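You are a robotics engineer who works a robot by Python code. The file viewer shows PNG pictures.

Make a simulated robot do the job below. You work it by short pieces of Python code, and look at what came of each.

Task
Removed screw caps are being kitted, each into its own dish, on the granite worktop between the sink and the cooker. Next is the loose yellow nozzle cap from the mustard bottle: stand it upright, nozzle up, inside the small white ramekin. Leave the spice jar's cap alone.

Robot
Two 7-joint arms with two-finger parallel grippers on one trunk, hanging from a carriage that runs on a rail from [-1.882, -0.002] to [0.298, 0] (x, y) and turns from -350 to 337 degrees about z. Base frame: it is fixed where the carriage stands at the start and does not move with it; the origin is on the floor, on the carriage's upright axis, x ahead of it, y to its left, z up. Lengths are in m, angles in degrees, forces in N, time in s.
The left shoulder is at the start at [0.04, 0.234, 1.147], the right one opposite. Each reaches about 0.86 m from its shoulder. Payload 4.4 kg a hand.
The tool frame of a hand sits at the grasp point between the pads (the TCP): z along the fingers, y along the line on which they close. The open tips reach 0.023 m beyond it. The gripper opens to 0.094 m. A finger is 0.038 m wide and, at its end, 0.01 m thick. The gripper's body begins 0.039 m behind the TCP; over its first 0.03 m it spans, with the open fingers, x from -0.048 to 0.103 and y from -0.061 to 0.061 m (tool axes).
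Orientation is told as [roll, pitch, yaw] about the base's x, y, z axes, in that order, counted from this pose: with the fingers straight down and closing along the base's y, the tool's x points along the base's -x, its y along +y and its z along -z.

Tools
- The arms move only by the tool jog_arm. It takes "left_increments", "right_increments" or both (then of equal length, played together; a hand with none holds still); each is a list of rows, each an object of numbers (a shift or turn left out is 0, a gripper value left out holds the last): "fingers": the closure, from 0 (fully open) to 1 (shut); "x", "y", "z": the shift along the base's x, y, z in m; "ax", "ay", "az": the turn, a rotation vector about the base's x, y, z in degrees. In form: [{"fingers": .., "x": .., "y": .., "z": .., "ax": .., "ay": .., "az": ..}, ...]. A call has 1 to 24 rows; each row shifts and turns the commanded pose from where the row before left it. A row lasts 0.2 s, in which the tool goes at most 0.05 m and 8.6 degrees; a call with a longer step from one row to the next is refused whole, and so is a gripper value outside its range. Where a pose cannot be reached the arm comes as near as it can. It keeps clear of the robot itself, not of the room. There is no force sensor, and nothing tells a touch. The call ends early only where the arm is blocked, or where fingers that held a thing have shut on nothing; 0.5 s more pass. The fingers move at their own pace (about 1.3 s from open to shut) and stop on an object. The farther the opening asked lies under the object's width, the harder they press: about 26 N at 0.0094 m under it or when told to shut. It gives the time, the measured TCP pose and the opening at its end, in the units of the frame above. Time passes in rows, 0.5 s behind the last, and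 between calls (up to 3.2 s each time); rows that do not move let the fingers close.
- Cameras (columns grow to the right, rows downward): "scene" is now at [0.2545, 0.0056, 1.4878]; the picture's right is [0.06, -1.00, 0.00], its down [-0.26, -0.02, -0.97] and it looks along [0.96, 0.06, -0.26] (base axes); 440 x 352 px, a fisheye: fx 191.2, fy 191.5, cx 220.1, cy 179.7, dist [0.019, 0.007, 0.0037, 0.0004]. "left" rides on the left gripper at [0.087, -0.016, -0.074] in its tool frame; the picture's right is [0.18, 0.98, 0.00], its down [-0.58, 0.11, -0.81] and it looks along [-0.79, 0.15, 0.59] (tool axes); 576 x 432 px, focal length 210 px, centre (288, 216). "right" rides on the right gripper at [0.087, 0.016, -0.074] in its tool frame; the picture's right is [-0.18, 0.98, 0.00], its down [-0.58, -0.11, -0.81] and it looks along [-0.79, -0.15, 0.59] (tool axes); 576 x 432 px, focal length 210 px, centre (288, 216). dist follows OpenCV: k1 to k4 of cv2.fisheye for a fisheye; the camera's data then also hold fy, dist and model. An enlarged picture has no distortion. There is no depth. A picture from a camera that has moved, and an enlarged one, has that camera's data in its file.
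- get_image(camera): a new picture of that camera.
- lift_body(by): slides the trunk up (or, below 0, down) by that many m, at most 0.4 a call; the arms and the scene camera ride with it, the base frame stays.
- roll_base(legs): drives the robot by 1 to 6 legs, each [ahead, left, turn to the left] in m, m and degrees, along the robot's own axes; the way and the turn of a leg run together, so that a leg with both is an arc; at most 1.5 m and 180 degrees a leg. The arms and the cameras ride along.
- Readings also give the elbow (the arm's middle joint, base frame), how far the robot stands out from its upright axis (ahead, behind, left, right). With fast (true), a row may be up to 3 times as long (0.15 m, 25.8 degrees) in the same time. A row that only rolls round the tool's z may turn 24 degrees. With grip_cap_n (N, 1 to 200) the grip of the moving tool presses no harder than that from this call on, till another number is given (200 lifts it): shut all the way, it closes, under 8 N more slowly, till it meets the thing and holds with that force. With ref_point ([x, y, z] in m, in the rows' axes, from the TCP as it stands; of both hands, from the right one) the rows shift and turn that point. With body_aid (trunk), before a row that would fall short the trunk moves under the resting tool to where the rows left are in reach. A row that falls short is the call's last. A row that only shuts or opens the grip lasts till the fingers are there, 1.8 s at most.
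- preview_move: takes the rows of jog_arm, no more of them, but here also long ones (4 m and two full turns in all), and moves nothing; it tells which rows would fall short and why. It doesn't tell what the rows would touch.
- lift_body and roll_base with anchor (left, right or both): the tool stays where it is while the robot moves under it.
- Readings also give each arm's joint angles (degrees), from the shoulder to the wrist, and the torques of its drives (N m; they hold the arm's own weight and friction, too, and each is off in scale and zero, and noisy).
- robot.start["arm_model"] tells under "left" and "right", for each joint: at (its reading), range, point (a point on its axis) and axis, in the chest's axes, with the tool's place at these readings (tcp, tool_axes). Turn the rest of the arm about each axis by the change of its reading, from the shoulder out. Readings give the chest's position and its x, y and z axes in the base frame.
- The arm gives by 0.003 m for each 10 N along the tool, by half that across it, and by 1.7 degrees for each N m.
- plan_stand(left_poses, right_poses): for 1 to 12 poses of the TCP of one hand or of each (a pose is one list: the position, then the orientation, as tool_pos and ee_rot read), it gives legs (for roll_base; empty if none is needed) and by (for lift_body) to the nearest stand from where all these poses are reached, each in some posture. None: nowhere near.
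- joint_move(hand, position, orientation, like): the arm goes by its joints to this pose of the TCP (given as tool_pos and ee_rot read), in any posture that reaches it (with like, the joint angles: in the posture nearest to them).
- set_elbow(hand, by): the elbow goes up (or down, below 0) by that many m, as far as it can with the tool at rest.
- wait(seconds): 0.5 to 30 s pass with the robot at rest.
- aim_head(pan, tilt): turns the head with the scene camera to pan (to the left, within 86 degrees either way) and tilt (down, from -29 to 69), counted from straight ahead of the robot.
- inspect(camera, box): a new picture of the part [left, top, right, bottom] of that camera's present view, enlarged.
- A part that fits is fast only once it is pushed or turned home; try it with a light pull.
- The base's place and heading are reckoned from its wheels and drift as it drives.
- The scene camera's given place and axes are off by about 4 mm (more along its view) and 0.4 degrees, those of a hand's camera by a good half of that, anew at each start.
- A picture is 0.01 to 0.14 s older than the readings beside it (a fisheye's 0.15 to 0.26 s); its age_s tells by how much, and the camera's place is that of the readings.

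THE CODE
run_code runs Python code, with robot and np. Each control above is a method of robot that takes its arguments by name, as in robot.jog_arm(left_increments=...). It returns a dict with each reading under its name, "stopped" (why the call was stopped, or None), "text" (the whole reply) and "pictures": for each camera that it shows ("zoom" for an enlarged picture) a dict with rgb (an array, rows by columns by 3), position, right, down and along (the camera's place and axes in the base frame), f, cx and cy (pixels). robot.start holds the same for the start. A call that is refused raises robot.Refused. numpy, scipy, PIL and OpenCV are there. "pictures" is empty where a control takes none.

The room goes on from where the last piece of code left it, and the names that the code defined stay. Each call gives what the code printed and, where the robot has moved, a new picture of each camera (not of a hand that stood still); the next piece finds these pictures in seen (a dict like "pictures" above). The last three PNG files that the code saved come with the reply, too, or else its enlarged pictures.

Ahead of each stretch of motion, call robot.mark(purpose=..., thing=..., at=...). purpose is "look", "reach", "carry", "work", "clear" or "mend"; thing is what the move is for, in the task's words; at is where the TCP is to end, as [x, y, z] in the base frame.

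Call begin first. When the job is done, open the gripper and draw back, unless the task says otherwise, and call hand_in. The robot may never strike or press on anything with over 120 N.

Request:
begin()

```text
The code runs in /workdir/runs/start0.
time_s: 0.0
left_tool_pos: [0.4657, 0.129, 1.2121]
left_ee_rot: [0.0, 0.0, 0.0]
left_finger_gap: 0.0941
left_joint angles: [101.8, 31.4, -67.8, 101.3, 106.9, -115.2, 75.7]
left_joint torques: [24.39, -1.0, 6.66, -2.52, -0.11, 0.14, -0.16]
left_elbow: [0.3645, 0.4029, 1.2272]
right_tool_pos: [0.4836, -0.2949, 1.2235]
right_ee_rot: [0.0, 0.0, 0.1]
right_finger_gap: 0.0941
right_joint angles: [109.3, 51.1, -77.2, 98.0, 107.3, -115.2, 52.2]
right_joint torques: [18.79, -4.19, 8.18, 0.21, 0.02, -0.11, 0.16]
right_elbow: [0.2847, -0.5067, 1.241]
trunk travel left (down, up): [-0.364, 0.406]
robot x, y, heading: [-0.0047, 0.004, -0.2]
stands out: [0.539, 0.094, 0.481, 0.583]
chest position: [-0.0003, 0.0013, 1.1478]
chest axes: [[1.0, 0.0, 0.0], [0.0, 1.0, 0.0], [0.0, 0.0, 1.0]]
head pan, tilt: [3.4, 15.0]
at 0 s; pictures: scene, right, left
```

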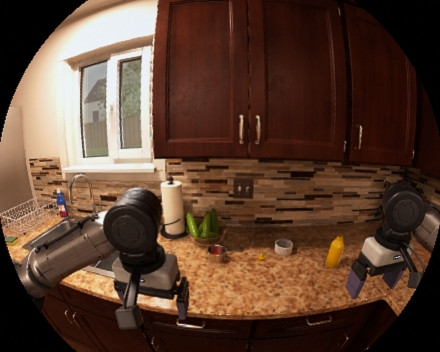

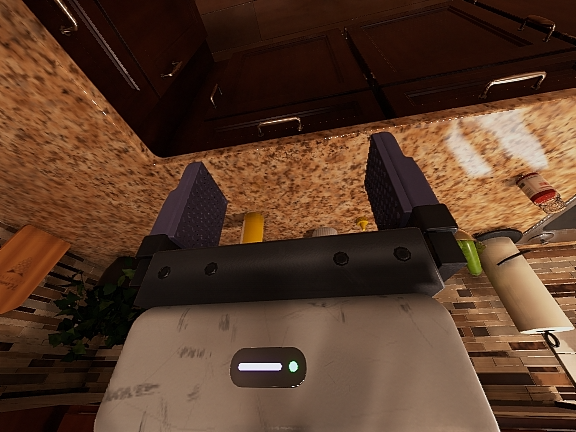

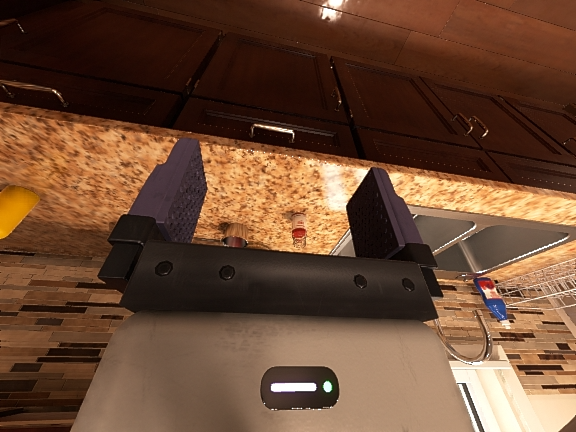

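```python
print({k:(v if k not in('pictures','arm_model') else '...') for k,v in robot.start.items()})
for c,p in robot.start['pictures'].items():
    print(c,{k:v for k,v in p.items() if k!='rgb'})
print(robot.start['arm_model'])
z1=robot.inspect(camera='scene',box=[190,210,360,310])
z2=robot.inspect(camera='scene',box=[245,228,305,276])
for z in (z1,z2): print({k:v for k,v in z['pictures']['zoom'].items() if k!='rgb'}, z['pictures']['zoom']['rgb'].shape)
```

```text
{'stopped': None, 'text': 'time_s: 0.0\nleft_tool_pos: [0.4657, 0.129, 1.2121]\nleft_ee_rot: [0.0, 0.0, 0.0]\nleft_finger_gap: 0.0941\nleft_joint angles: [101.8, 31.4, -67.8, 101.3, 106.9, -115.2, 75.7]\nleft_joint torques: [24.39, -1.0, 6.66, -2.52, -0.11, 0.14, -0.16]\nleft_elbow: [0.3645, 0.4029, 1.2272]\nright_tool_pos: [0.4836, -0.2949, 1.2235]\nright_ee_rot: [0.0, 0.0, 0.1]\nright_finger_gap: 0.0941\nright_joint angles: [109.3, 51.1, -77.2, 98.0, 107.3, -115.2, 52.2]\nright_joint torques: [18.79, -4.19, 8.18, 0.21, 0.02, -0.11, 0.16]\nright_elbow: [0.2847, -0.5067, 1.241]\ntrunk travel left (down, up): [-0.364, 0.406]\nrobot x, y, heading: [-0.0047, 0.004, -0.2]\nstands out: [0.539, 0.094, 0.481, 0.583]\nchest position: [-0.0003, 0.0013, 1.1478]\nchest axes: [[1.0, 0.0, 0.0], [0.0, 1.0, 0.0], [0.0, 0.0, 1.0]]\nhead pan, tilt: [3.4, 15.0]', 'time_s': 0.0, 'left_tool_pos': [0.4657, 0.129, 1.2121], 'left_ee_rot': [0.0, 0.0, 0.0], 'left_finger_gap': 0.0941, 'left_joint angles': [101.8, 31.4, -67.8, 101.3, 106.9, -115.2, 75.7], 'left_joint torques': [24.39, -1.0, 6.66, -2.52, -0.11, 0.14, -0.16], 'left_elbow': [0.3645, 0.4029, 1.2272], 'right_tool_pos': [0.4836, -0.2949, 1.2235], 'right_ee_rot': [0.0, 0.0, 0.1], 'right_finger_gap': 0.0941, 'right_joint angles': [109.3, 51.1, -77.2, 98.0, 107.3, -115.2, 52.2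], 'right_joint torques': [18.79, -4.19, 8.18, 0.21, 0.02, -0.11, 0.16], 'right_elbow': [0.2847, -0.5067, 1.241], 'trunk travel left (down, up)': [-0.364, 0.406], 'robot x, y, heading': [-0.0047, 0.004, -0.2], 'stands out': [0.539, 0.094, 0.481, 0.583], 'chest position': [-0.0003, 0.0013, 1.1478], 'chest axes': [[1.0, 0.0, 0.0], [0.0, 1.0, 0.0], [0.0, 0.0, 1.0]], 'head pan, tilt': [3.4, 15.0], 'pictures': '...', 'arm_model': '...'}
scene {'position': array([0.2545, 0.0056, 1.4878]), 'right': array([ 0.0586, -0.9983,  0.    ]), 'down': array([-0.2578, -0.0151, -0.9661]), 'along': array([ 0.9644,  0.0566, -0.2583]), 'f': 191.2, 'cx': 220.1, 'cy': 179.7, 'fy': 191.5, 'dist': array([0.019 , 0.007 , 0.0037, 0.0004]), 'model': 'fisheye', 'age_s': 0.232}
right {'position': array([ 0.3974, -0.2787,  1.2968]), 'right': array([1.851e-01, 9.827e-01, 4.000e-04]), 'down': array([ 0.5802, -0.1096,  0.8071]), 'along': array([ 0.7932, -0.1491, -0.5905]), 'f': 209.7, 'cx': 288.0, 'cy': 216.0, 'age_s': 0.032}
left {'position': array([0.3798, 0.1125, 1.2848]), 'right': array([-0.1828,  0.9832,  0.    ]), 'down': array([0.5829, 0.1084, 0.8053]), 'along': array([ 0.7917,  0.1472, -0.5929]), 'f': 209.7, 'cx': 288.0, 'cy': 216.0, 'age_s': 0.041}
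{'left': {'at': [101.76, 31.36, -67.76, 101.28, 106.9, -115.17, 75.7], 'range': [[-66.0, 170.0], [-23.0, 147.0], [-147.0, 147.0], [2.0, 144.0], [-164.0, 164.0], [-115.0, 115.0], [-172.0, 172.0]], 'point': [[0.04, 0.1614, 0.0], [0.04, 0.2343, 0.0], [0.1339, 0.2928, 0.0196], [0.3654, 0.4045, 0.0799], [0.4167, 0.3243, 0.1324], [0.4661, 0.1303, 0.2266], [0.4661, 0.1302, 0.1716]], 'axis': [[0.0, -1.0, 0.0], [-0.2038, 0.0, 0.979], [-0.836, -0.5205, -0.174], [0.3815, -0.3232, -0.866], [-0.2233, 0.8769, -0.4257], [-0.9691, -0.2465, 0.0007], [0.0006, 0.0006, 1.0]], 'slides': [False, False, False, False, False, False, False], 'tcp': [0.466, 0.1302, 0.0646], 'tool_axes': [[-1.0, 0.0005, 0.0006], [0.0005, 1.0, -0.0006], [-0.0006, -0.0006, -1.0]]}, 'right': {'at': [109.26, 51.06, -77.25, 98.02, 107.31, -115.16, 52.24], 'range': [[-66.0, 170.0], [-23.0, 147.0], [-147.0, 147.0], [2.0, 144.0], [-164.0, 164.0], [-115.0, 115.0], [-172.0, 172.0]], 'point': [[0.04, -0.1614, 0.0], [0.04, -0.2344, 0.0], [0.1067, -0.3217, 0.0233], [0.2823, -0.5065, 0.092], [0.3612, -0.4533, 0.1447], [0.4839, -0.2949, 0.2388], [0.4839, -0.2949, 0.1838]], 'axis': [[0.0, -1.0, 0.0], [0.3299, 0.0, -0.944], [0.5934, -0.7778, 0.2073], [-0.4838, -0.1387, 0.8641], [0.5543, 0.7156, 0.4252], [0.7906, -0.6123, 0.0], [-0.0001, 0.0, -1.0]], 'slides': [False, False, False, False, False, False, False], 'tcp': [0.4839, -0.2949, 0.0768], 'tool_axes': [[-1.0, 0.0, 0.0001], [0.0, 1.0, 0.0], [-0.0001, 0.0, -1.0]]}}
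{'position': array([0.2545, 0.0056, 1.4878]), 'right': array([ 0.0586, -0.9983,  0.    ]), 'down': array([-0.2578, -0.0151, -0.9661]), 'along': array([ 0.9644,  0.0566, -0.2583]), 'f': 349.3, 'cx': 64.9, 'cy': 17.4, 'age_s': 0.232} (440, 440, 3)
{'position': array([0.2545, 0.0056, 1.4878]), 'right': array([ 0.0586, -0.9983,  0.    ]), 'down': array([-0.2578, -0.0151, -0.9661]), 'along': array([ 0.9644,  0.0566, -0.2583]), 'f': 1144.5, 'cx': -152.8, 'cy': -264.0, 'age_s': 0.232} (440, 440, 3)
at 0 s; pictures: 002_zoom.png, 003_zoom.png
```

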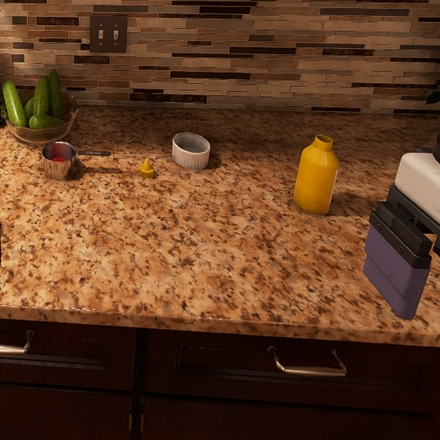

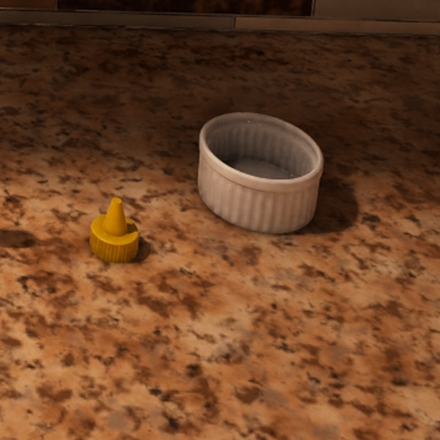

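```python
Z2=z2['pictures']['zoom'];Z1=z1['pictures']['zoom']
R1=robot.inspect(camera='right',box=[300,190,396,262])['pictures']['zoom']
R2=robot.inspect(camera='right',box=[480,140,576,230])['pictures']['zoom']
L1=robot.inspect(camera='left',box=[210,190,330,280])['pictures']['zoom']
for z in (R1,R2,L1): print({k:v for k,v in z.items() if k!='rgb'}, z['rgb'].shape)
```

```text
{'position': array([ 0.3974, -0.2787,  1.2968]), 'right': array([1.851e-01, 9.827e-01, 4.000e-04]), 'down': array([ 0.5802, -0.1096,  0.8071]), 'along': array([ 0.7932, -0.1491, -0.5905]), 'f': 1258.0, 'cx': -72.0, 'cy': 156.0, 'age_s': 0.032} (432, 576, 3)
{'position': array([ 0.3974, -0.2787,  1.2968]), 'right': array([1.851e-01, 9.827e-01, 4.000e-04]), 'down': array([ 0.5802, -0.1096,  0.8071]), 'along': array([ 0.7932, -0.1491, -0.5905]), 'f': 1006.4, 'cx': -806.4, 'cy': 364.8, 'age_s': 0.032} (432, 576, 3)
{'position': array([0.3798, 0.1125, 1.2848]), 'right': array([-0.1828,  0.9832,  0.    ]), 'down': array([0.5829, 0.1084, 0.8053]), 'along': array([ 0.7917,  0.1472, -0.5929]), 'f': 1006.4, 'cx': 374.4, 'cy': 124.8, 'age_s': 0.041} (432, 576, 3)
at 0 s; pictures: 004_zoom.png, 005_zoom.png, 006_zoom.png
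```

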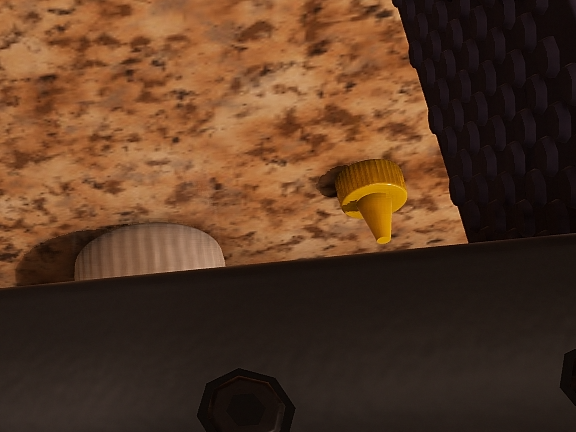

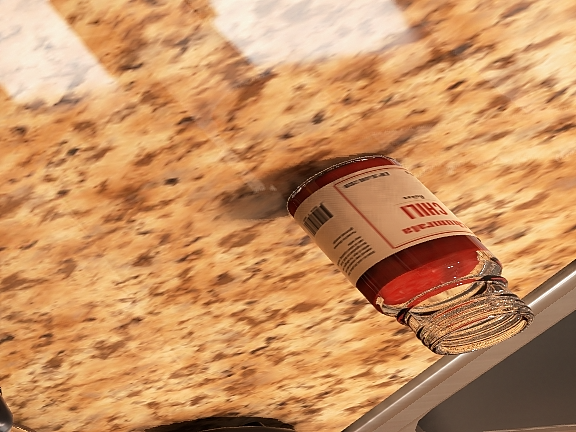

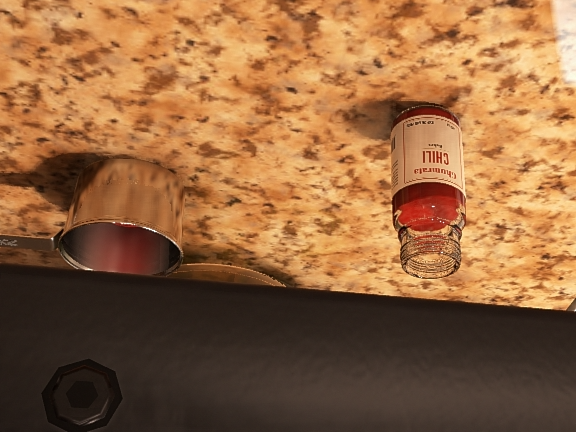

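```python
from PIL import Image, ImageDraw
def ray(p,u,v):
    d=p['along']+p['right']*(u-p['cx'])/p['f']+p['down']*(v-p['cy'])/p['f']
    return p['position'],d/np.linalg.norm(d)
def tri(*rs):
    A=np.zeros((3,3));b=np.zeros(3)
    for o,d in rs:
        M=np.eye(3)-np.outer(d,d);A+=M;b+=M@o
    x=np.linalg.solve(A,b)
    return x,[np.linalg.norm(np.cross(x-o,d)) for o,d in rs]
def onz(p,u,v,z):
    o,d=ray(p,u,v);return o+d*(z-o[2])/d[2]
def proj(p,X):
    q=np.asarray(X)-p['position'];w=q@p['along']
    return np.stack([p['cx']+p['f']*(q@p['right'])/w,p['cy']+p['f']*(q@p['down'])/w],-1)
def crop(p,box,s,name):
    im=Image.fromarray(p['rgb']).crop(box);im=im.resize((im.width*s,im.height*s),Image.BICUBIC);im.save(name);return im
np.set_printoptions(precision=4,suppress=True)
print(tri(ray(Z2,116.5,199),ray(R1,383.5,240)))
crop(Z2,(70,180,170,280),8,'a.png');crop(R1,(320,145,430,255),7,'b.png');crop(Z2,(185,100,345,250),5,'c.png')
```

```text
(array([ 0.9841, -0.1484,  0.9463]), [np.float64(0.00035855609356085416), np.float64(0.00035855609356079507)])
at 0 s; pictures: a.png, b.png, c.png
```

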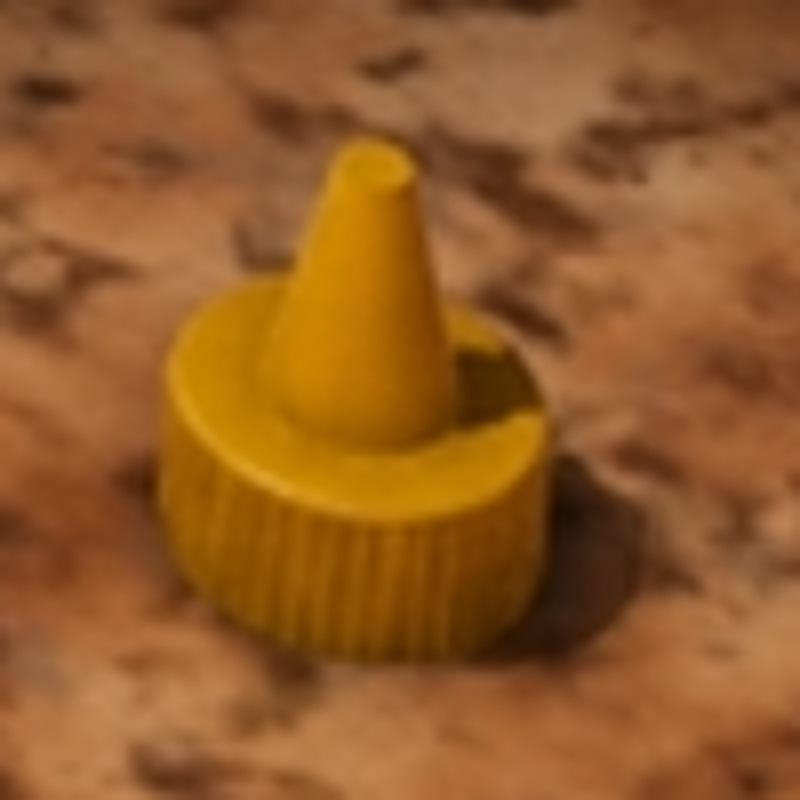

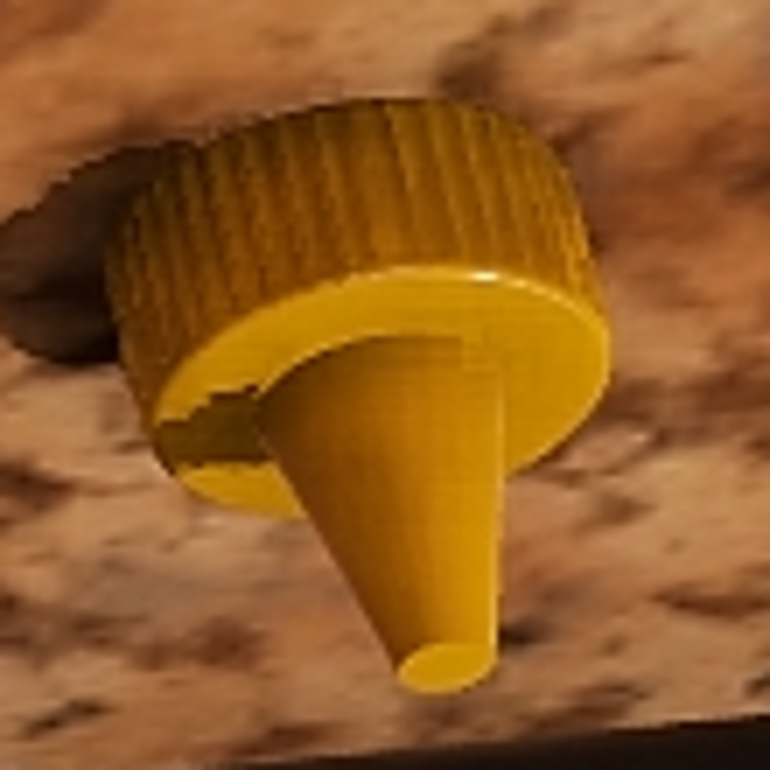

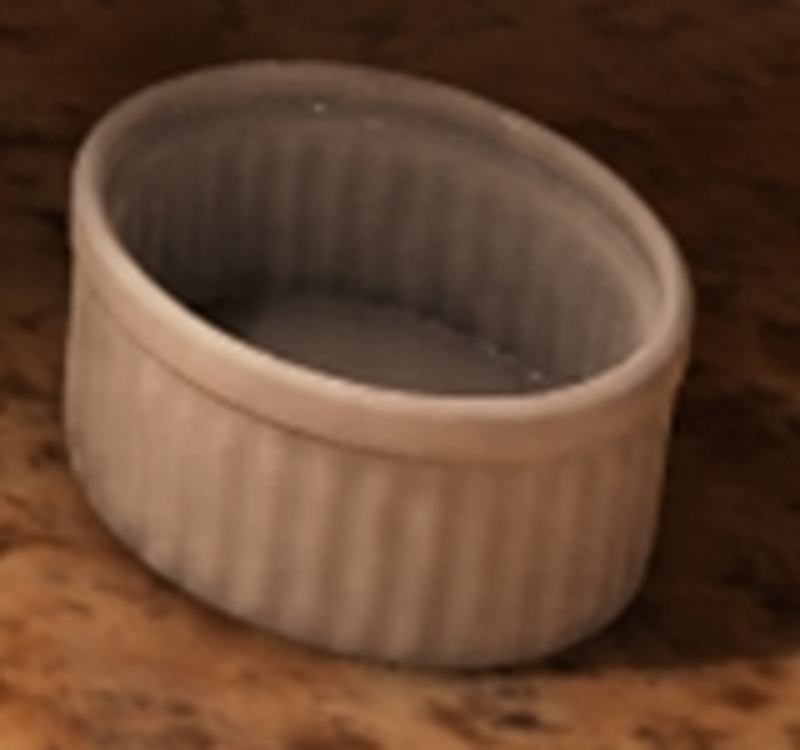

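```python
from scipy.optimize import least_squares
def cp(pts,o,s): return (np.array(pts,float))/s+np.array(o)
def cres(p,pts,cx,cy,z,r):
    t=np.linspace(0,2*np.pi,1440)
    P=proj(p,np.stack([cx+r*np.cos(t),cy+r*np.sin(t),z+0*t],-1))
    return np.sqrt(((pts[:,None]-P[None])**2).sum(-1)).min(1)
def cres2(p,pts,cx,cy,z,r):
    X=np.array([onz(p,u,v,z) for u,v in pts])
    return (np.hypot(X[:,0]-cx,X[:,1]-cy)-r)*1000
a_top=cp([(166,375),(200,312),(280,272),(470,308),(530,370),(552,430),(500,497),(400,522),(290,500),(200,440)],(70,180),8)
a_bot=cp([(160,500),(200,585),(280,643),(390,663),(480,645),(535,590)],(70,180),8)
a_tip=cp([(374,165)],(70,180),8)[0]
b_top=cp([(155,430),(200,360),(300,295),(420,266),(520,275),(590,305),(610,350),(580,420),(520,468),(290,517),(200,500)],(320,145),7)
b_bot=cp([(105,270),(130,200),(210,143),(300,110),(400,97),(500,115),(565,165)],(320,145),7)
b_tip=cp([(447,668)],(320,145),7)[0]
def f(q):
    x,y,z0,z1,z2,r=q
    return np.r_[cres2(Z2,a_top,x,y,z1,r),cres2(Z2,a_bot,x,y,z0,r),cres2(R1,b_top,x,y,z1,r),cres2(R1,b_bot,x,y,z0,r),proj(Z2,[x,y,z2])-a_tip,proj(R1,[x,y,z2])-b_tip]
s=least_squares(f,[.984,-.148,.90,.92,.946,.016],x_scale=.001);print(s.x,np.abs(s.fun).max())
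zt=s.x[2]
c_out=cp([(72,190),(100,120),(180,72),(290,60),(400,75),(520,115),(620,180),(680,260),(692,310)],(185,100),5)
c_in=cp([(103,190),(130,260),(200,320),(300,368),(400,392),(500,397),(600,378),(655,335),(665,290),(620,205),(500,130),(400,97),(290,85),(180,100),(125,140)],(185,100),5)
c_bot=cp([(70,465),(130,550),(230,615),(350,658),(470,668),(570,648),(635,595)],(185,100),5)
def g(q):
    x,y,z1,ro,ri,rb=q
    return np.r_[cres2(Z2,c_out,x,y,z1-.001,ro),cres2(Z2,c_in,x,y,z1,ri),cres2(Z2,c_bot,x,y,zt+.002,rb)]
s2=least_squares(g,[1.03,-.25,.95,.043,.038,.04],x_scale=.001);print(s2.x,s2.fun)
print(onz(Z2,*cp([(370,300)],(185,100),5)[0],zt+.005))
for nm,uv in dict(edge=(150,318),edge2=(350,330),wall=(200,112),must=(312,212)).items(): print(nm,onz(Z1,*uv,zt))
W=robot.inspect(camera='scene',box=[150,120,400,320])['pictures']['zoom']
```

```text
[ 0.9813 -0.1484  0.9082  0.9236  0.9479  0.0169] 1.8402482842678307
[ 1.0418 -0.2672  0.9546  0.0462  0.0403  0.043 ] [-1.1006 -0.5712  1.1332  1.6234  1.2414  0.8841 -0.4201 -1.4963 -1.2938
  0.2622  0.589   0.281   0.1185 -0.1951 -0.1832  0.6332  0.9385  0.7258
  0.3403 -0.9114 -0.9316 -1.0282 -0.1496 -0.4894  0.0012 -0.1486 -0.3271
  0.2215  0.0734  0.1589  0.0206]
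[ 1.0844 -0.2818  0.9132]
edge [ 0.657  -0.1006  0.9082]
edge2 [ 0.6579 -0.3927  0.9082]
wall [ 1.2769 -0.3663  0.9082]
must [ 0.8819 -0.4732  0.9082]
at 0 s; pictures: 007_zoom.png
```

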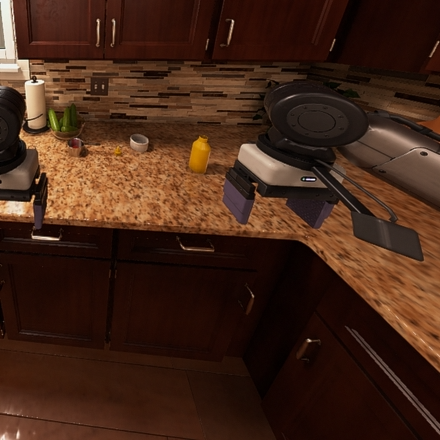

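```python
F1=robot.inspect(camera='scene',box=[155,270,210,325])['pictures']['zoom']
F2=robot.inspect(camera='scene',box=[340,245,410,305])['pictures']['zoom']
for z in (F1,F2): print({k:v for k,v in z.items() if k in('f','cx','cy')})
r=robot.plan_stand(right_poses=[[0.981,-0.148,0.935,0,0,0],[0.981,-0.148,1.03,0,0,0],[1.042,-0.267,0.94,0,0,0],[1.042,-0.267,1.03,0,0,0],[1.06,-0.267,0.94,0,0,0]])
print(r['text'])
```

```text
{'f': 945.2, 'cx': 453.1, 'cy': -479.7}
{'f': 253.2, 'cx': -103.1, 'cy': -103.1}
legs: [[0.2947, 0.0003, 0.0], [0.0, 0.0, 60.0]]
by: 0.0
at 0 s; pictures: scene, 008_zoom.png, 009_zoom.png
```

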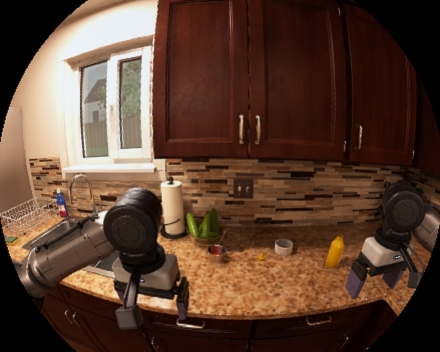

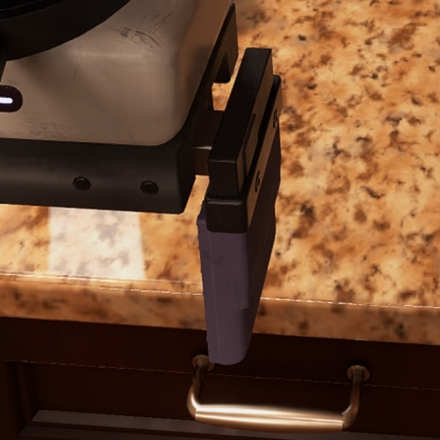

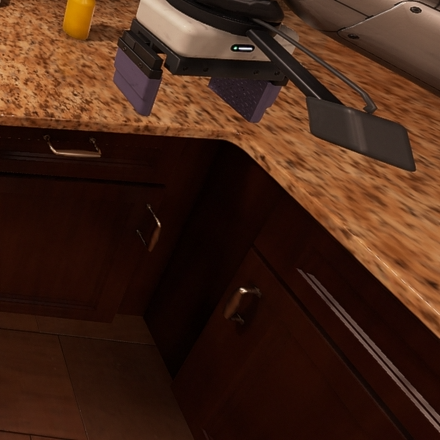

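```python
def onx(p,u,v,x):
    o,d=ray(p,u,v);return o+d*(x-o[0])/d[0]
T=np.array([0.4657,0.129,1.2121])
for uv in [(209,358),(242,360),(240,310),(248,310),(247,233),(199,215),(206,232),(207,203),(247,203)]:
    print(uv,onx(F1,*uv,0.4467)-T)
from scipy.spatial.transform import Rotation as Rot
AM=robot.start['arm_model']['right']
def fk(q,M=AM):
    R=np.eye(3);t=np.zeros(3);pts=[]
    for i in range(7):
        p=np.array(M['point'][i]);a=np.array(M['axis'][i]);a=a/np.linalg.norm(a)
        pts.append(R@p+t)
        Ri=Rot.from_rotvec(a*np.radians(q[i]-M['at'][i])).as_matrix()
        t=R@(p-Ri@p)+t;R=R@Ri
    return R@np.array(M['tcp'])+t,R@np.array(M['tool_axes']).T,np.array(pts)
for q4 in (2,10,20,30,40):
    q=list(AM['at']);q[3]=q4;P=fk(q)[2];print(q4,np.linalg.norm(P[5]-P[1]))
for th in (0,15,25,30,35,45,60):
    sh=np.array([.295,0,1.147])+Rot.from_euler('z',th,degrees=True).apply([.04,-.234,0])
    print(th,sh,[round(np.linalg.norm(np.array(p)+[0,0,.162]-sh),3) for p in ([.981,-.148,.935],[1.042,-.267,.94],[1.042,-.267,1.03])])
print(onx(W,120,55,0.95),onx(W,120,60,1.277))
```

```text
(209, 358) [-0.019  -0.0431 -0.0215]
(242, 360) [-0.019  -0.0526 -0.0214]
(240, 310) [-0.019  -0.0531 -0.0026]
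(248, 310) [-0.019  -0.0554 -0.0024]
(247, 233) [-0.019  -0.0567  0.0252]
(199, 215) [-0.019  -0.0439  0.0305]
(206, 232) [-0.019  -0.0454  0.0248]
(207, 203) [-0.019  -0.0464  0.0348]
(247, 203) [-0.019  -0.0573  0.0356]
2 0.7010292421114412
10 0.7028384684576431
20 0.700308503216602
30 0.6924748035843973
40 0.6793978870803438
0 [ 0.335 -0.234  1.147] [np.float64(0.654), np.float64(0.709), np.float64(0.709)]
15 [ 0.3942 -0.2157  1.147 ] [np.float64(0.593), np.float64(0.651), np.float64(0.651)]
25 [ 0.4301 -0.1952  1.147 ] [np.float64(0.555), np.float64(0.618), np.float64(0.618)]
30 [ 0.4466 -0.1826  1.147 ] [np.float64(0.538), np.float64(0.603), np.float64(0.603)]
35 [ 0.462  -0.1687  1.147 ] [np.float64(0.522), np.float64(0.59), np.float64(0.59)]
45 [ 0.4887 -0.1372  1.147 ] [np.float64(0.495), np.float64(0.57), np.float64(0.57)]
60 [ 0.5176 -0.0824  1.147 ] [np.float64(0.471), np.float64(0.558), np.float64(0.558)]
[ 0.95   -0.123   1.4027] [ 1.277  -0.1854  1.3326]
at 0 s; pictures: none, as the robot has not moved
```

```python
C1=robot.inspect(camera='scene',box=[140,100,290,200])['pictures']['zoom']
C2=robot.inspect(camera='right',box=[456,342,576,432])['pictures']['zoom']
C3=robot.inspect(camera='right',box=[0,342,120,432])['pictures']['zoom']
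def gam(p,n,g=.5): Image.fromarray((255*(p['rgb']/255.)**g).astype('uint8')).save(n)
gam(C1,'a.png');gam(C2,'b.png');gam(C3,'c.png')
```

```text
at 0 s; pictures: a.png, b.png, c.png
```

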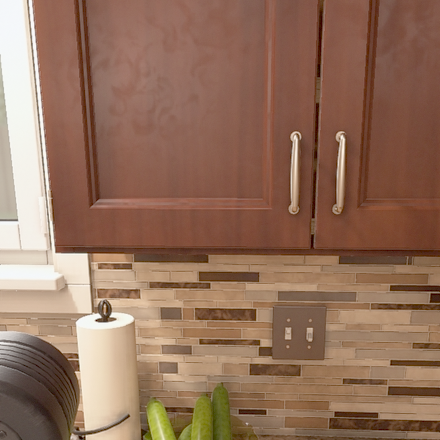

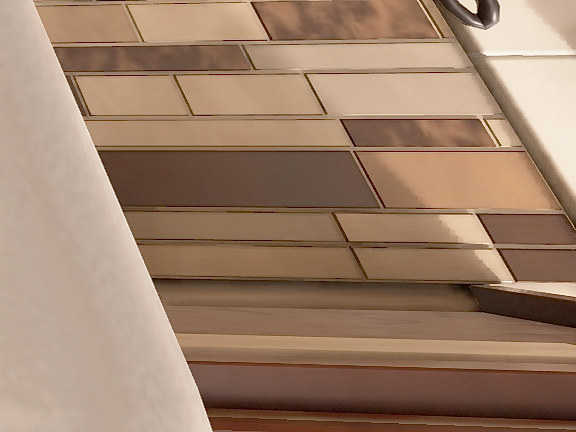

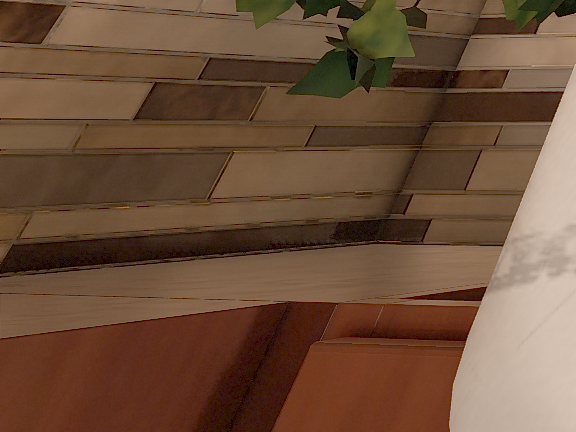

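```python
for x in (.9,.93,.96,1.0,1.05): print(x,onx(C1,120,252,x),onx(C2,400,367,x),onx(C1,120,247,x),onx(C2,400,415,x))
print(onx(C2,400,282,1.277))
print('bottle top',onx(Z1,324,138,0.905))
```

```text
0.9 [0.9    0.1963 1.3898] [0.9    0.0158 1.3572] [0.9    0.1959 1.3964] [0.9    0.0091 1.3682]
0.93 [0.93   0.2051 1.3853] [0.93   0.0334 1.3608] [0.93   0.2047 1.3922] [0.93   0.0262 1.3725]
0.96 [0.96   0.214  1.3807] [0.96   0.051  1.3644] [0.96   0.2136 1.3879] [0.96   0.0434 1.3768]
1.0 [1.     0.2258 1.3747] [1.     0.0744 1.3692] [1.     0.2254 1.3823] [1.     0.0663 1.3824]
1.05 [1.05   0.2406 1.3671] [1.05   0.1037 1.3752] [1.05   0.2401 1.3752] [1.05   0.095  1.3895]
[1.277  0.2586 1.3666]
bottle top [ 0.905  -0.4823  1.0688]
at 0 s; pictures: none, as the robot has not moved
```

```python
robot.mark(purpose='reach',thing='yellow nozzle cap',at=[0.846,-0.131,1.2235])
r=robot.roll_base(legs=[[0.29,0,0],[0,0,18]])
print(r['text'])
```

```text
time_s: 3.2
left_tool_pos: [0.696, 0.2682, 1.2113]
left_ee_rot: [0.0, -0.1, 17.9]
left_finger_gap: 0.0941
left_joint angles: [101.8, 31.4, -67.8, 101.3, 106.9, -115.2, 75.7]
left_joint torques: [24.29, -1.77, 6.81, -2.52, 0.02, 0.04, -0.13]
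left_elbow: [0.5156, 0.4986, 1.2269]
right_tool_pos: [0.8433, -0.1315, 1.2237]
right_ee_rot: [0.0, 0.0, 17.9]
right_finger_gap: 0.0941
right_joint angles: [109.3, 51.0, -77.3, 98.0, 107.3, -115.2, 52.2]
right_joint torques: [18.43, -3.76, 8.26, 0.39, 0.02, -0.02, 0.17]
right_elbow: [0.7175, -0.3947, 1.2387]
trunk travel left (down, up): [-0.364, 0.406]
robot x, y, heading: [0.2914, -0.0012, 18.0]
stands out: [0.539, 0.094, 0.481, 0.583]
chest position: [0.2912, -0.0005, 1.1467]
chest axes: [[0.9514, 0.308, 0.0002], [-0.308, 0.9514, 0.0001], [-0.0002, -0.0001, 1.0]]
head pan, tilt: [3.4, 15.0]
at 3 s; pictures: scene, right, left
```

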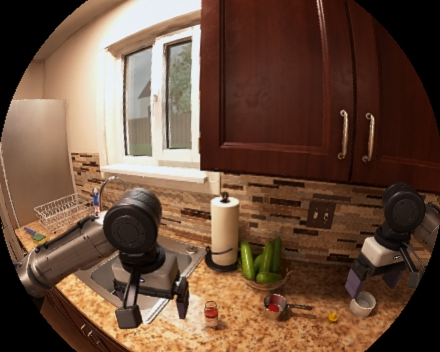

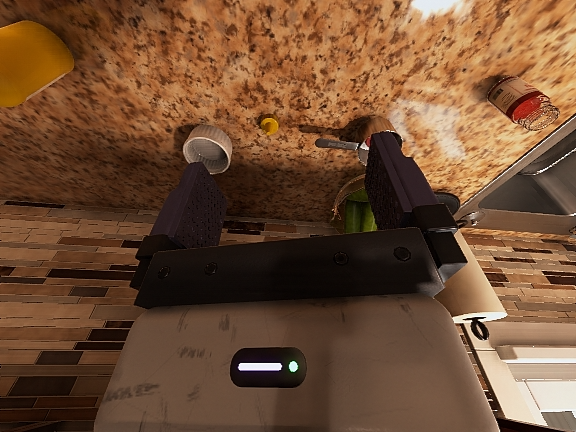

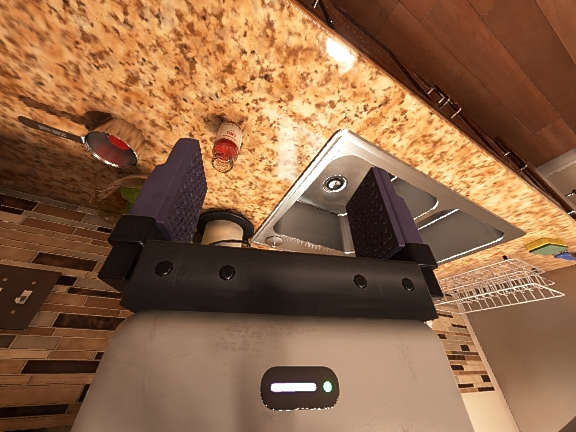

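```python
S_b=seen['scene'];R_b=seen['right']
R3=robot.inspect(camera='right',box=[240,95,336,167])['pictures']['zoom']
R4=robot.inspect(camera='right',box=[160,112,256,184])['pictures']['zoom']
Z3=robot.inspect(camera='scene',box=[318,280,382,331])['pictures']['zoom']
crop(R3,(120,130,240,250),7,'a.png');crop(R4,(110,50,460,400),3,'b.png');crop(Z3,(0,0,440,440),2,'c.png')
print(proj(R3,[0.9813,-0.1484,0.9479]),proj(R4,[1.0418,-0.2672,0.9546]))
```

```text
[176.8617 245.1571] [289.3047 275.8847]
at 3 s; pictures: a.png, b.png, c.png
```

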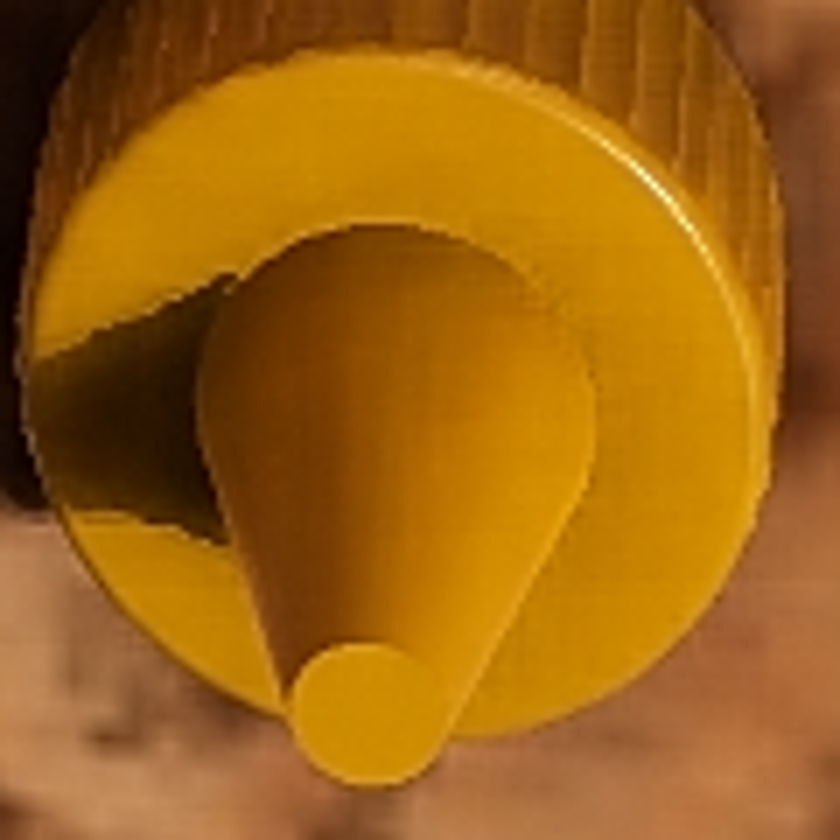

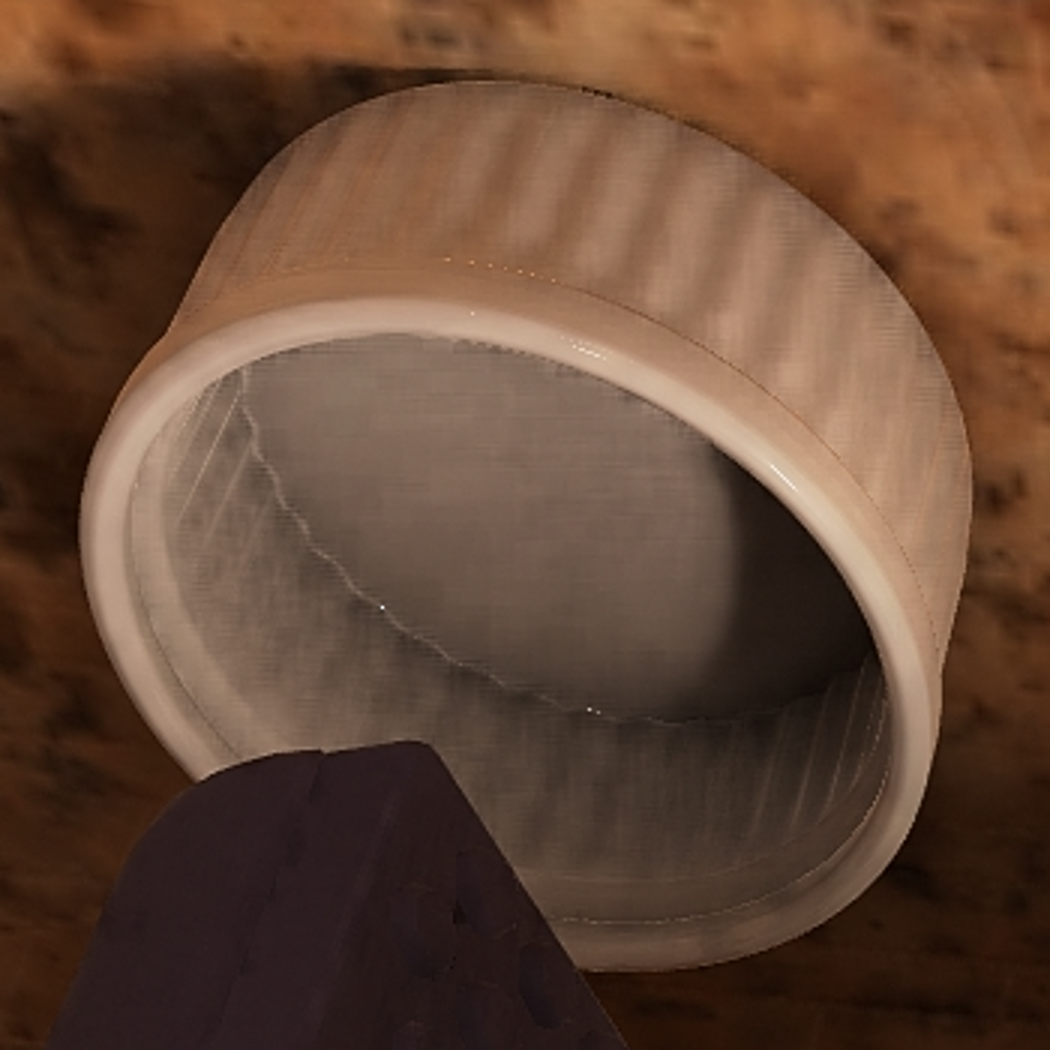

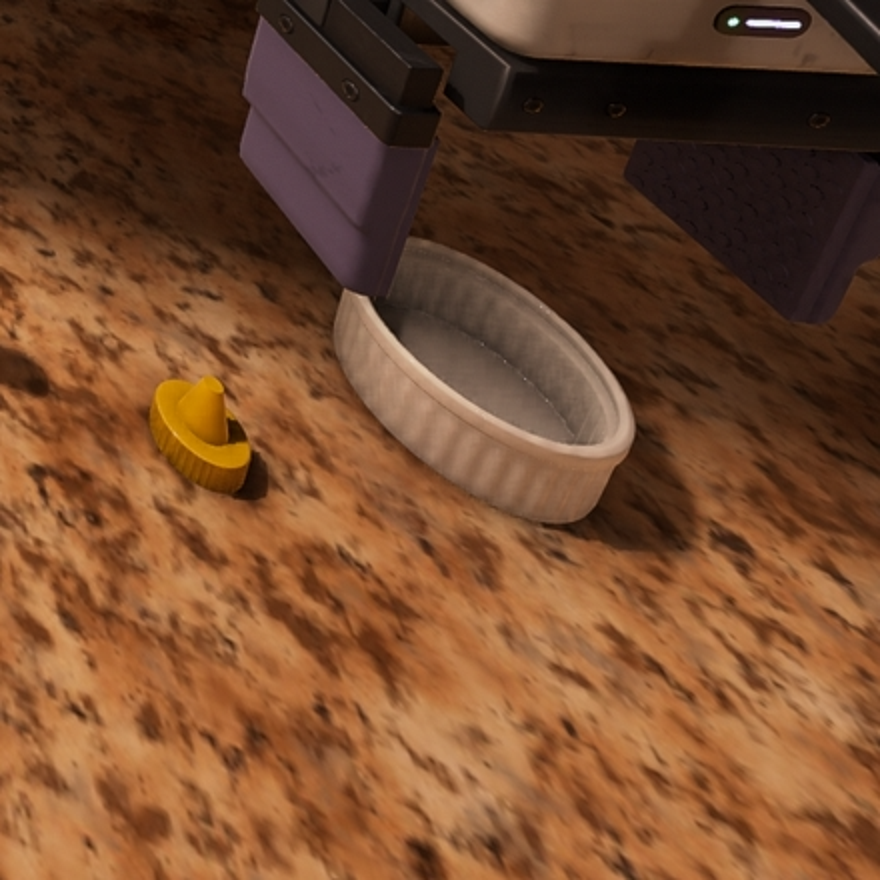

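```python
t3=cp([(369,715)],(120,130),7)[0]; tz3=(105.5,192)
print(tri(ray(R3,*t3),ray(R1,*b_tip)));print(tri(ray(R3,*t3),ray(Z3,*tz3)));print(tri(ray(Z2,*a_tip),ray(Z3,*tz3)))
print(tri(ray(R3,*t3),ray(R1,*b_tip),ray(Z2,*a_tip),ray(Z3,*tz3)))
d_out=cp([(80,520),(100,640),(160,735),(620,971),(720,963),(820,925),(900,850),(935,750)],(110,50),3)
d_in=cp([(135,480),(170,420),(240,368),(330,338),(420,333),(520,350),(620,385),(720,445),(810,535),(870,630),(890,720),(880,795)],(110,50),3)
d_fl=cp([(243,400),(262,470),(315,550),(382,607),(460,664),(590,710),(700,720),(800,700)],(110,50),3)
d_bot=cp([(270,165),(350,108),(480,80),(600,94),(720,140),(830,220),(920,330),(965,430)],(110,50),3)
for zt in (0.908,0.914):
    def g(q):
        x,y,z1,ro,ri,rb,zf,rf=q
        return np.r_[cres2(R4,d_out,x,y,z1-.002,ro),cres2(R4,d_in,x,y,z1-.002,ri),cres2(R4,d_bot,x,y,zt+.002,rb),cres2(R4,d_fl,x,y,zf,rf)]
    s2=least_squares(g,[1.04,-.267,.955,.046,.04,.043,.915,.037],x_scale=.001);print(s2.x,np.abs(s2.fun).max())
print('cup handle end',onz(R_b,316,143,0.955))
print(robot.preview_move(right_increments=[dict(x=.12,y=-.017,z=-.21,az=-8),dict(x=.015,z=-.075),dict(z=.07),dict(x=.063,y=-.119),dict(z=-.07)])['text'])
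```

```text
(array([ 0.9742, -0.1502,  0.9527]), [np.float64(0.00043483031196220095), np.float64(0.0004348303119620539)])
(array([ 0.9801, -0.1498,  0.944 ]), [np.float64(0.0005670137631300092), np.float64(0.0005670137631303548)])
(array([ 0.9748, -0.1466,  0.9514]), [np.float64(6.15830653118607e-05), np.float64(6.1583065311946e-05)])
(array([ 0.9775, -0.1487,  0.9491]), [np.float64(0.0016175712532429396), np.float64(0.0018358347542326405), np.float64(0.0014110651442893073), np.float64(0.0011575238853004338)])
[ 1.04   -0.2693  0.9561  0.0453  0.0406  0.0424  0.9162  0.0389] 0.5980197893447823
[ 1.0356 -0.2673  0.9614  0.0446  0.04    0.0418  0.9221  0.0383] 0.5887505536065485
cup handle end [ 0.9805 -0.0612  0.955 ]
every row is in reach
at 3 s; pictures: scene
```

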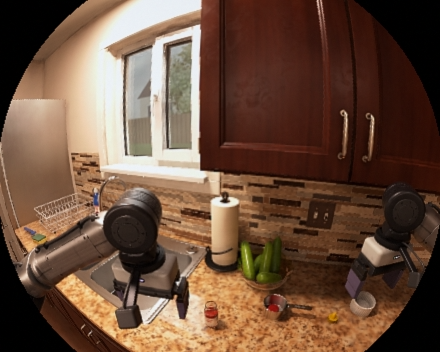

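```python
def bez(P,n,ease=True):
    P=np.array(P,float);t=np.linspace(0,1,400)[:,None]
    Q=[p[None]+0*t for p in P]
    while len(Q)>1: Q=[a*(1-t)+b*t for a,b in zip(Q[:-1],Q[1:])]
    Q=Q[0];s=np.r_[0,np.cumsum(np.linalg.norm(np.diff(Q,axis=0),axis=1))]
    u=np.linspace(0,1,n+1)
    if ease:u=.35*u+.65*(3*u**2-2*u**3)
    return np.stack([np.interp(u*s[-1],s,Q[:,i]) for i in range(3)],-1)
def rows(Q,f=None):
    D=np.diff(Q,axis=0);out=[]
    for i,d in enumerate(D):
        w=dict(x=float(d[0]),y=float(d[1]),z=float(d[2]))
        if f is not None:w['fingers']=float(f)
        out.append(w)
    return out
p0=np.array(r['right_tool_pos']);p1=[0.975,-0.150,1.0]
Q=bez([p0,[0.85,-0.133,1.09],[0.965,-0.149,1.07],p1],9)
robot.mark(purpose='reach',thing='yellow nozzle cap',at=p1)
r=robot.jog_arm(right_increments=rows(Q,0.36))
print(r['text'])
```

```text
time_s: 5.6
left_tool_pos: [0.6957, 0.2681, 1.2112]
left_ee_rot: [0.0, -0.1, 17.9]
left_finger_gap: 0.0941
left_joint angles: [101.8, 31.4, -67.8, 101.3, 106.9, -115.2, 75.7]
left_joint torques: [23.82, -0.81, 6.39, -2.34, 0.02, 0.25, -0.21]
left_elbow: [0.5134, 0.497, 1.226]
right_tool_pos: [0.975, -0.1495, 1.0001]
right_ee_rot: [0.0, 0.0, 18.0]
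right_finger_gap: 0.0602
right_joint angles: [95.3, 48.8, -96.1, 80.3, 93.8, -88.5, 31.3]
right_joint torques: [22.73, -1.85, 9.2, 1.75, 0.02, -0.14, 0.22]
right_elbow: [0.7369, -0.3771, 1.1676]
right joints allow a turn about the tool's z of: [140.0, -200.0]
trunk travel left (down, up): [-0.364, 0.406]
robot x, y, heading: [0.2914, -0.0013, 18.1]
stands out: [0.656, 0.094, 0.481, 0.568]
chest position: [0.291, -0.0007, 1.1466]
chest axes: [[0.9512, 0.3085, 0.0], [-0.3085, 0.9512, 0.0], [0.0, 0.0, 1.0]]
head pan, tilt: [3.4, 15.0]
at 6 s; pictures: scene, right
```

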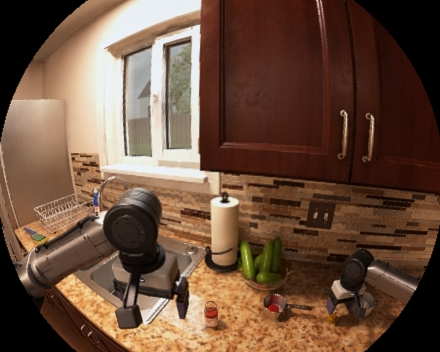

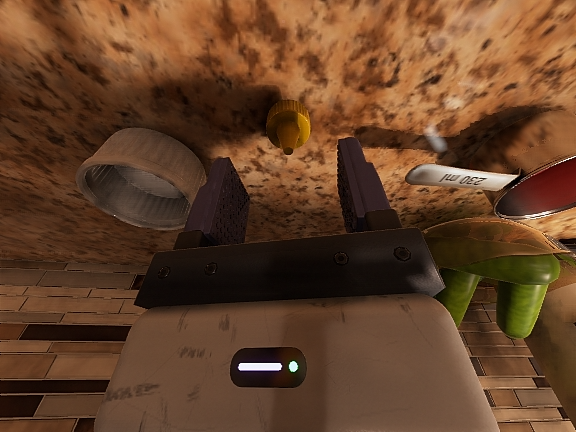

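```python
R_c=seen['right'];Tc=np.array(r['right_tool_pos'])
R5=robot.inspect(camera='right',box=[240,90,336,162])['pictures']['zoom']
R6=robot.inspect(camera='right',box=[64,120,224,240])['pictures']['zoom']
R7=robot.inspect(camera='right',box=[180,105,400,270])['pictures']['zoom']
def cropg(p,box,s,name,g=.7):
    q=dict(p);q['rgb']=(255*(p['rgb']/255.)**g).astype('uint8');return crop(q,box,s,name)
cropg(R5,(0,0,576,432),2,'a.png');cropg(R6,(0,0,576,432),2,'b.png');cropg(R7,(0,0,576,432),2,'c.png',.55)
```

```text
at 6 s; pictures: a.png, b.png, c.png
```

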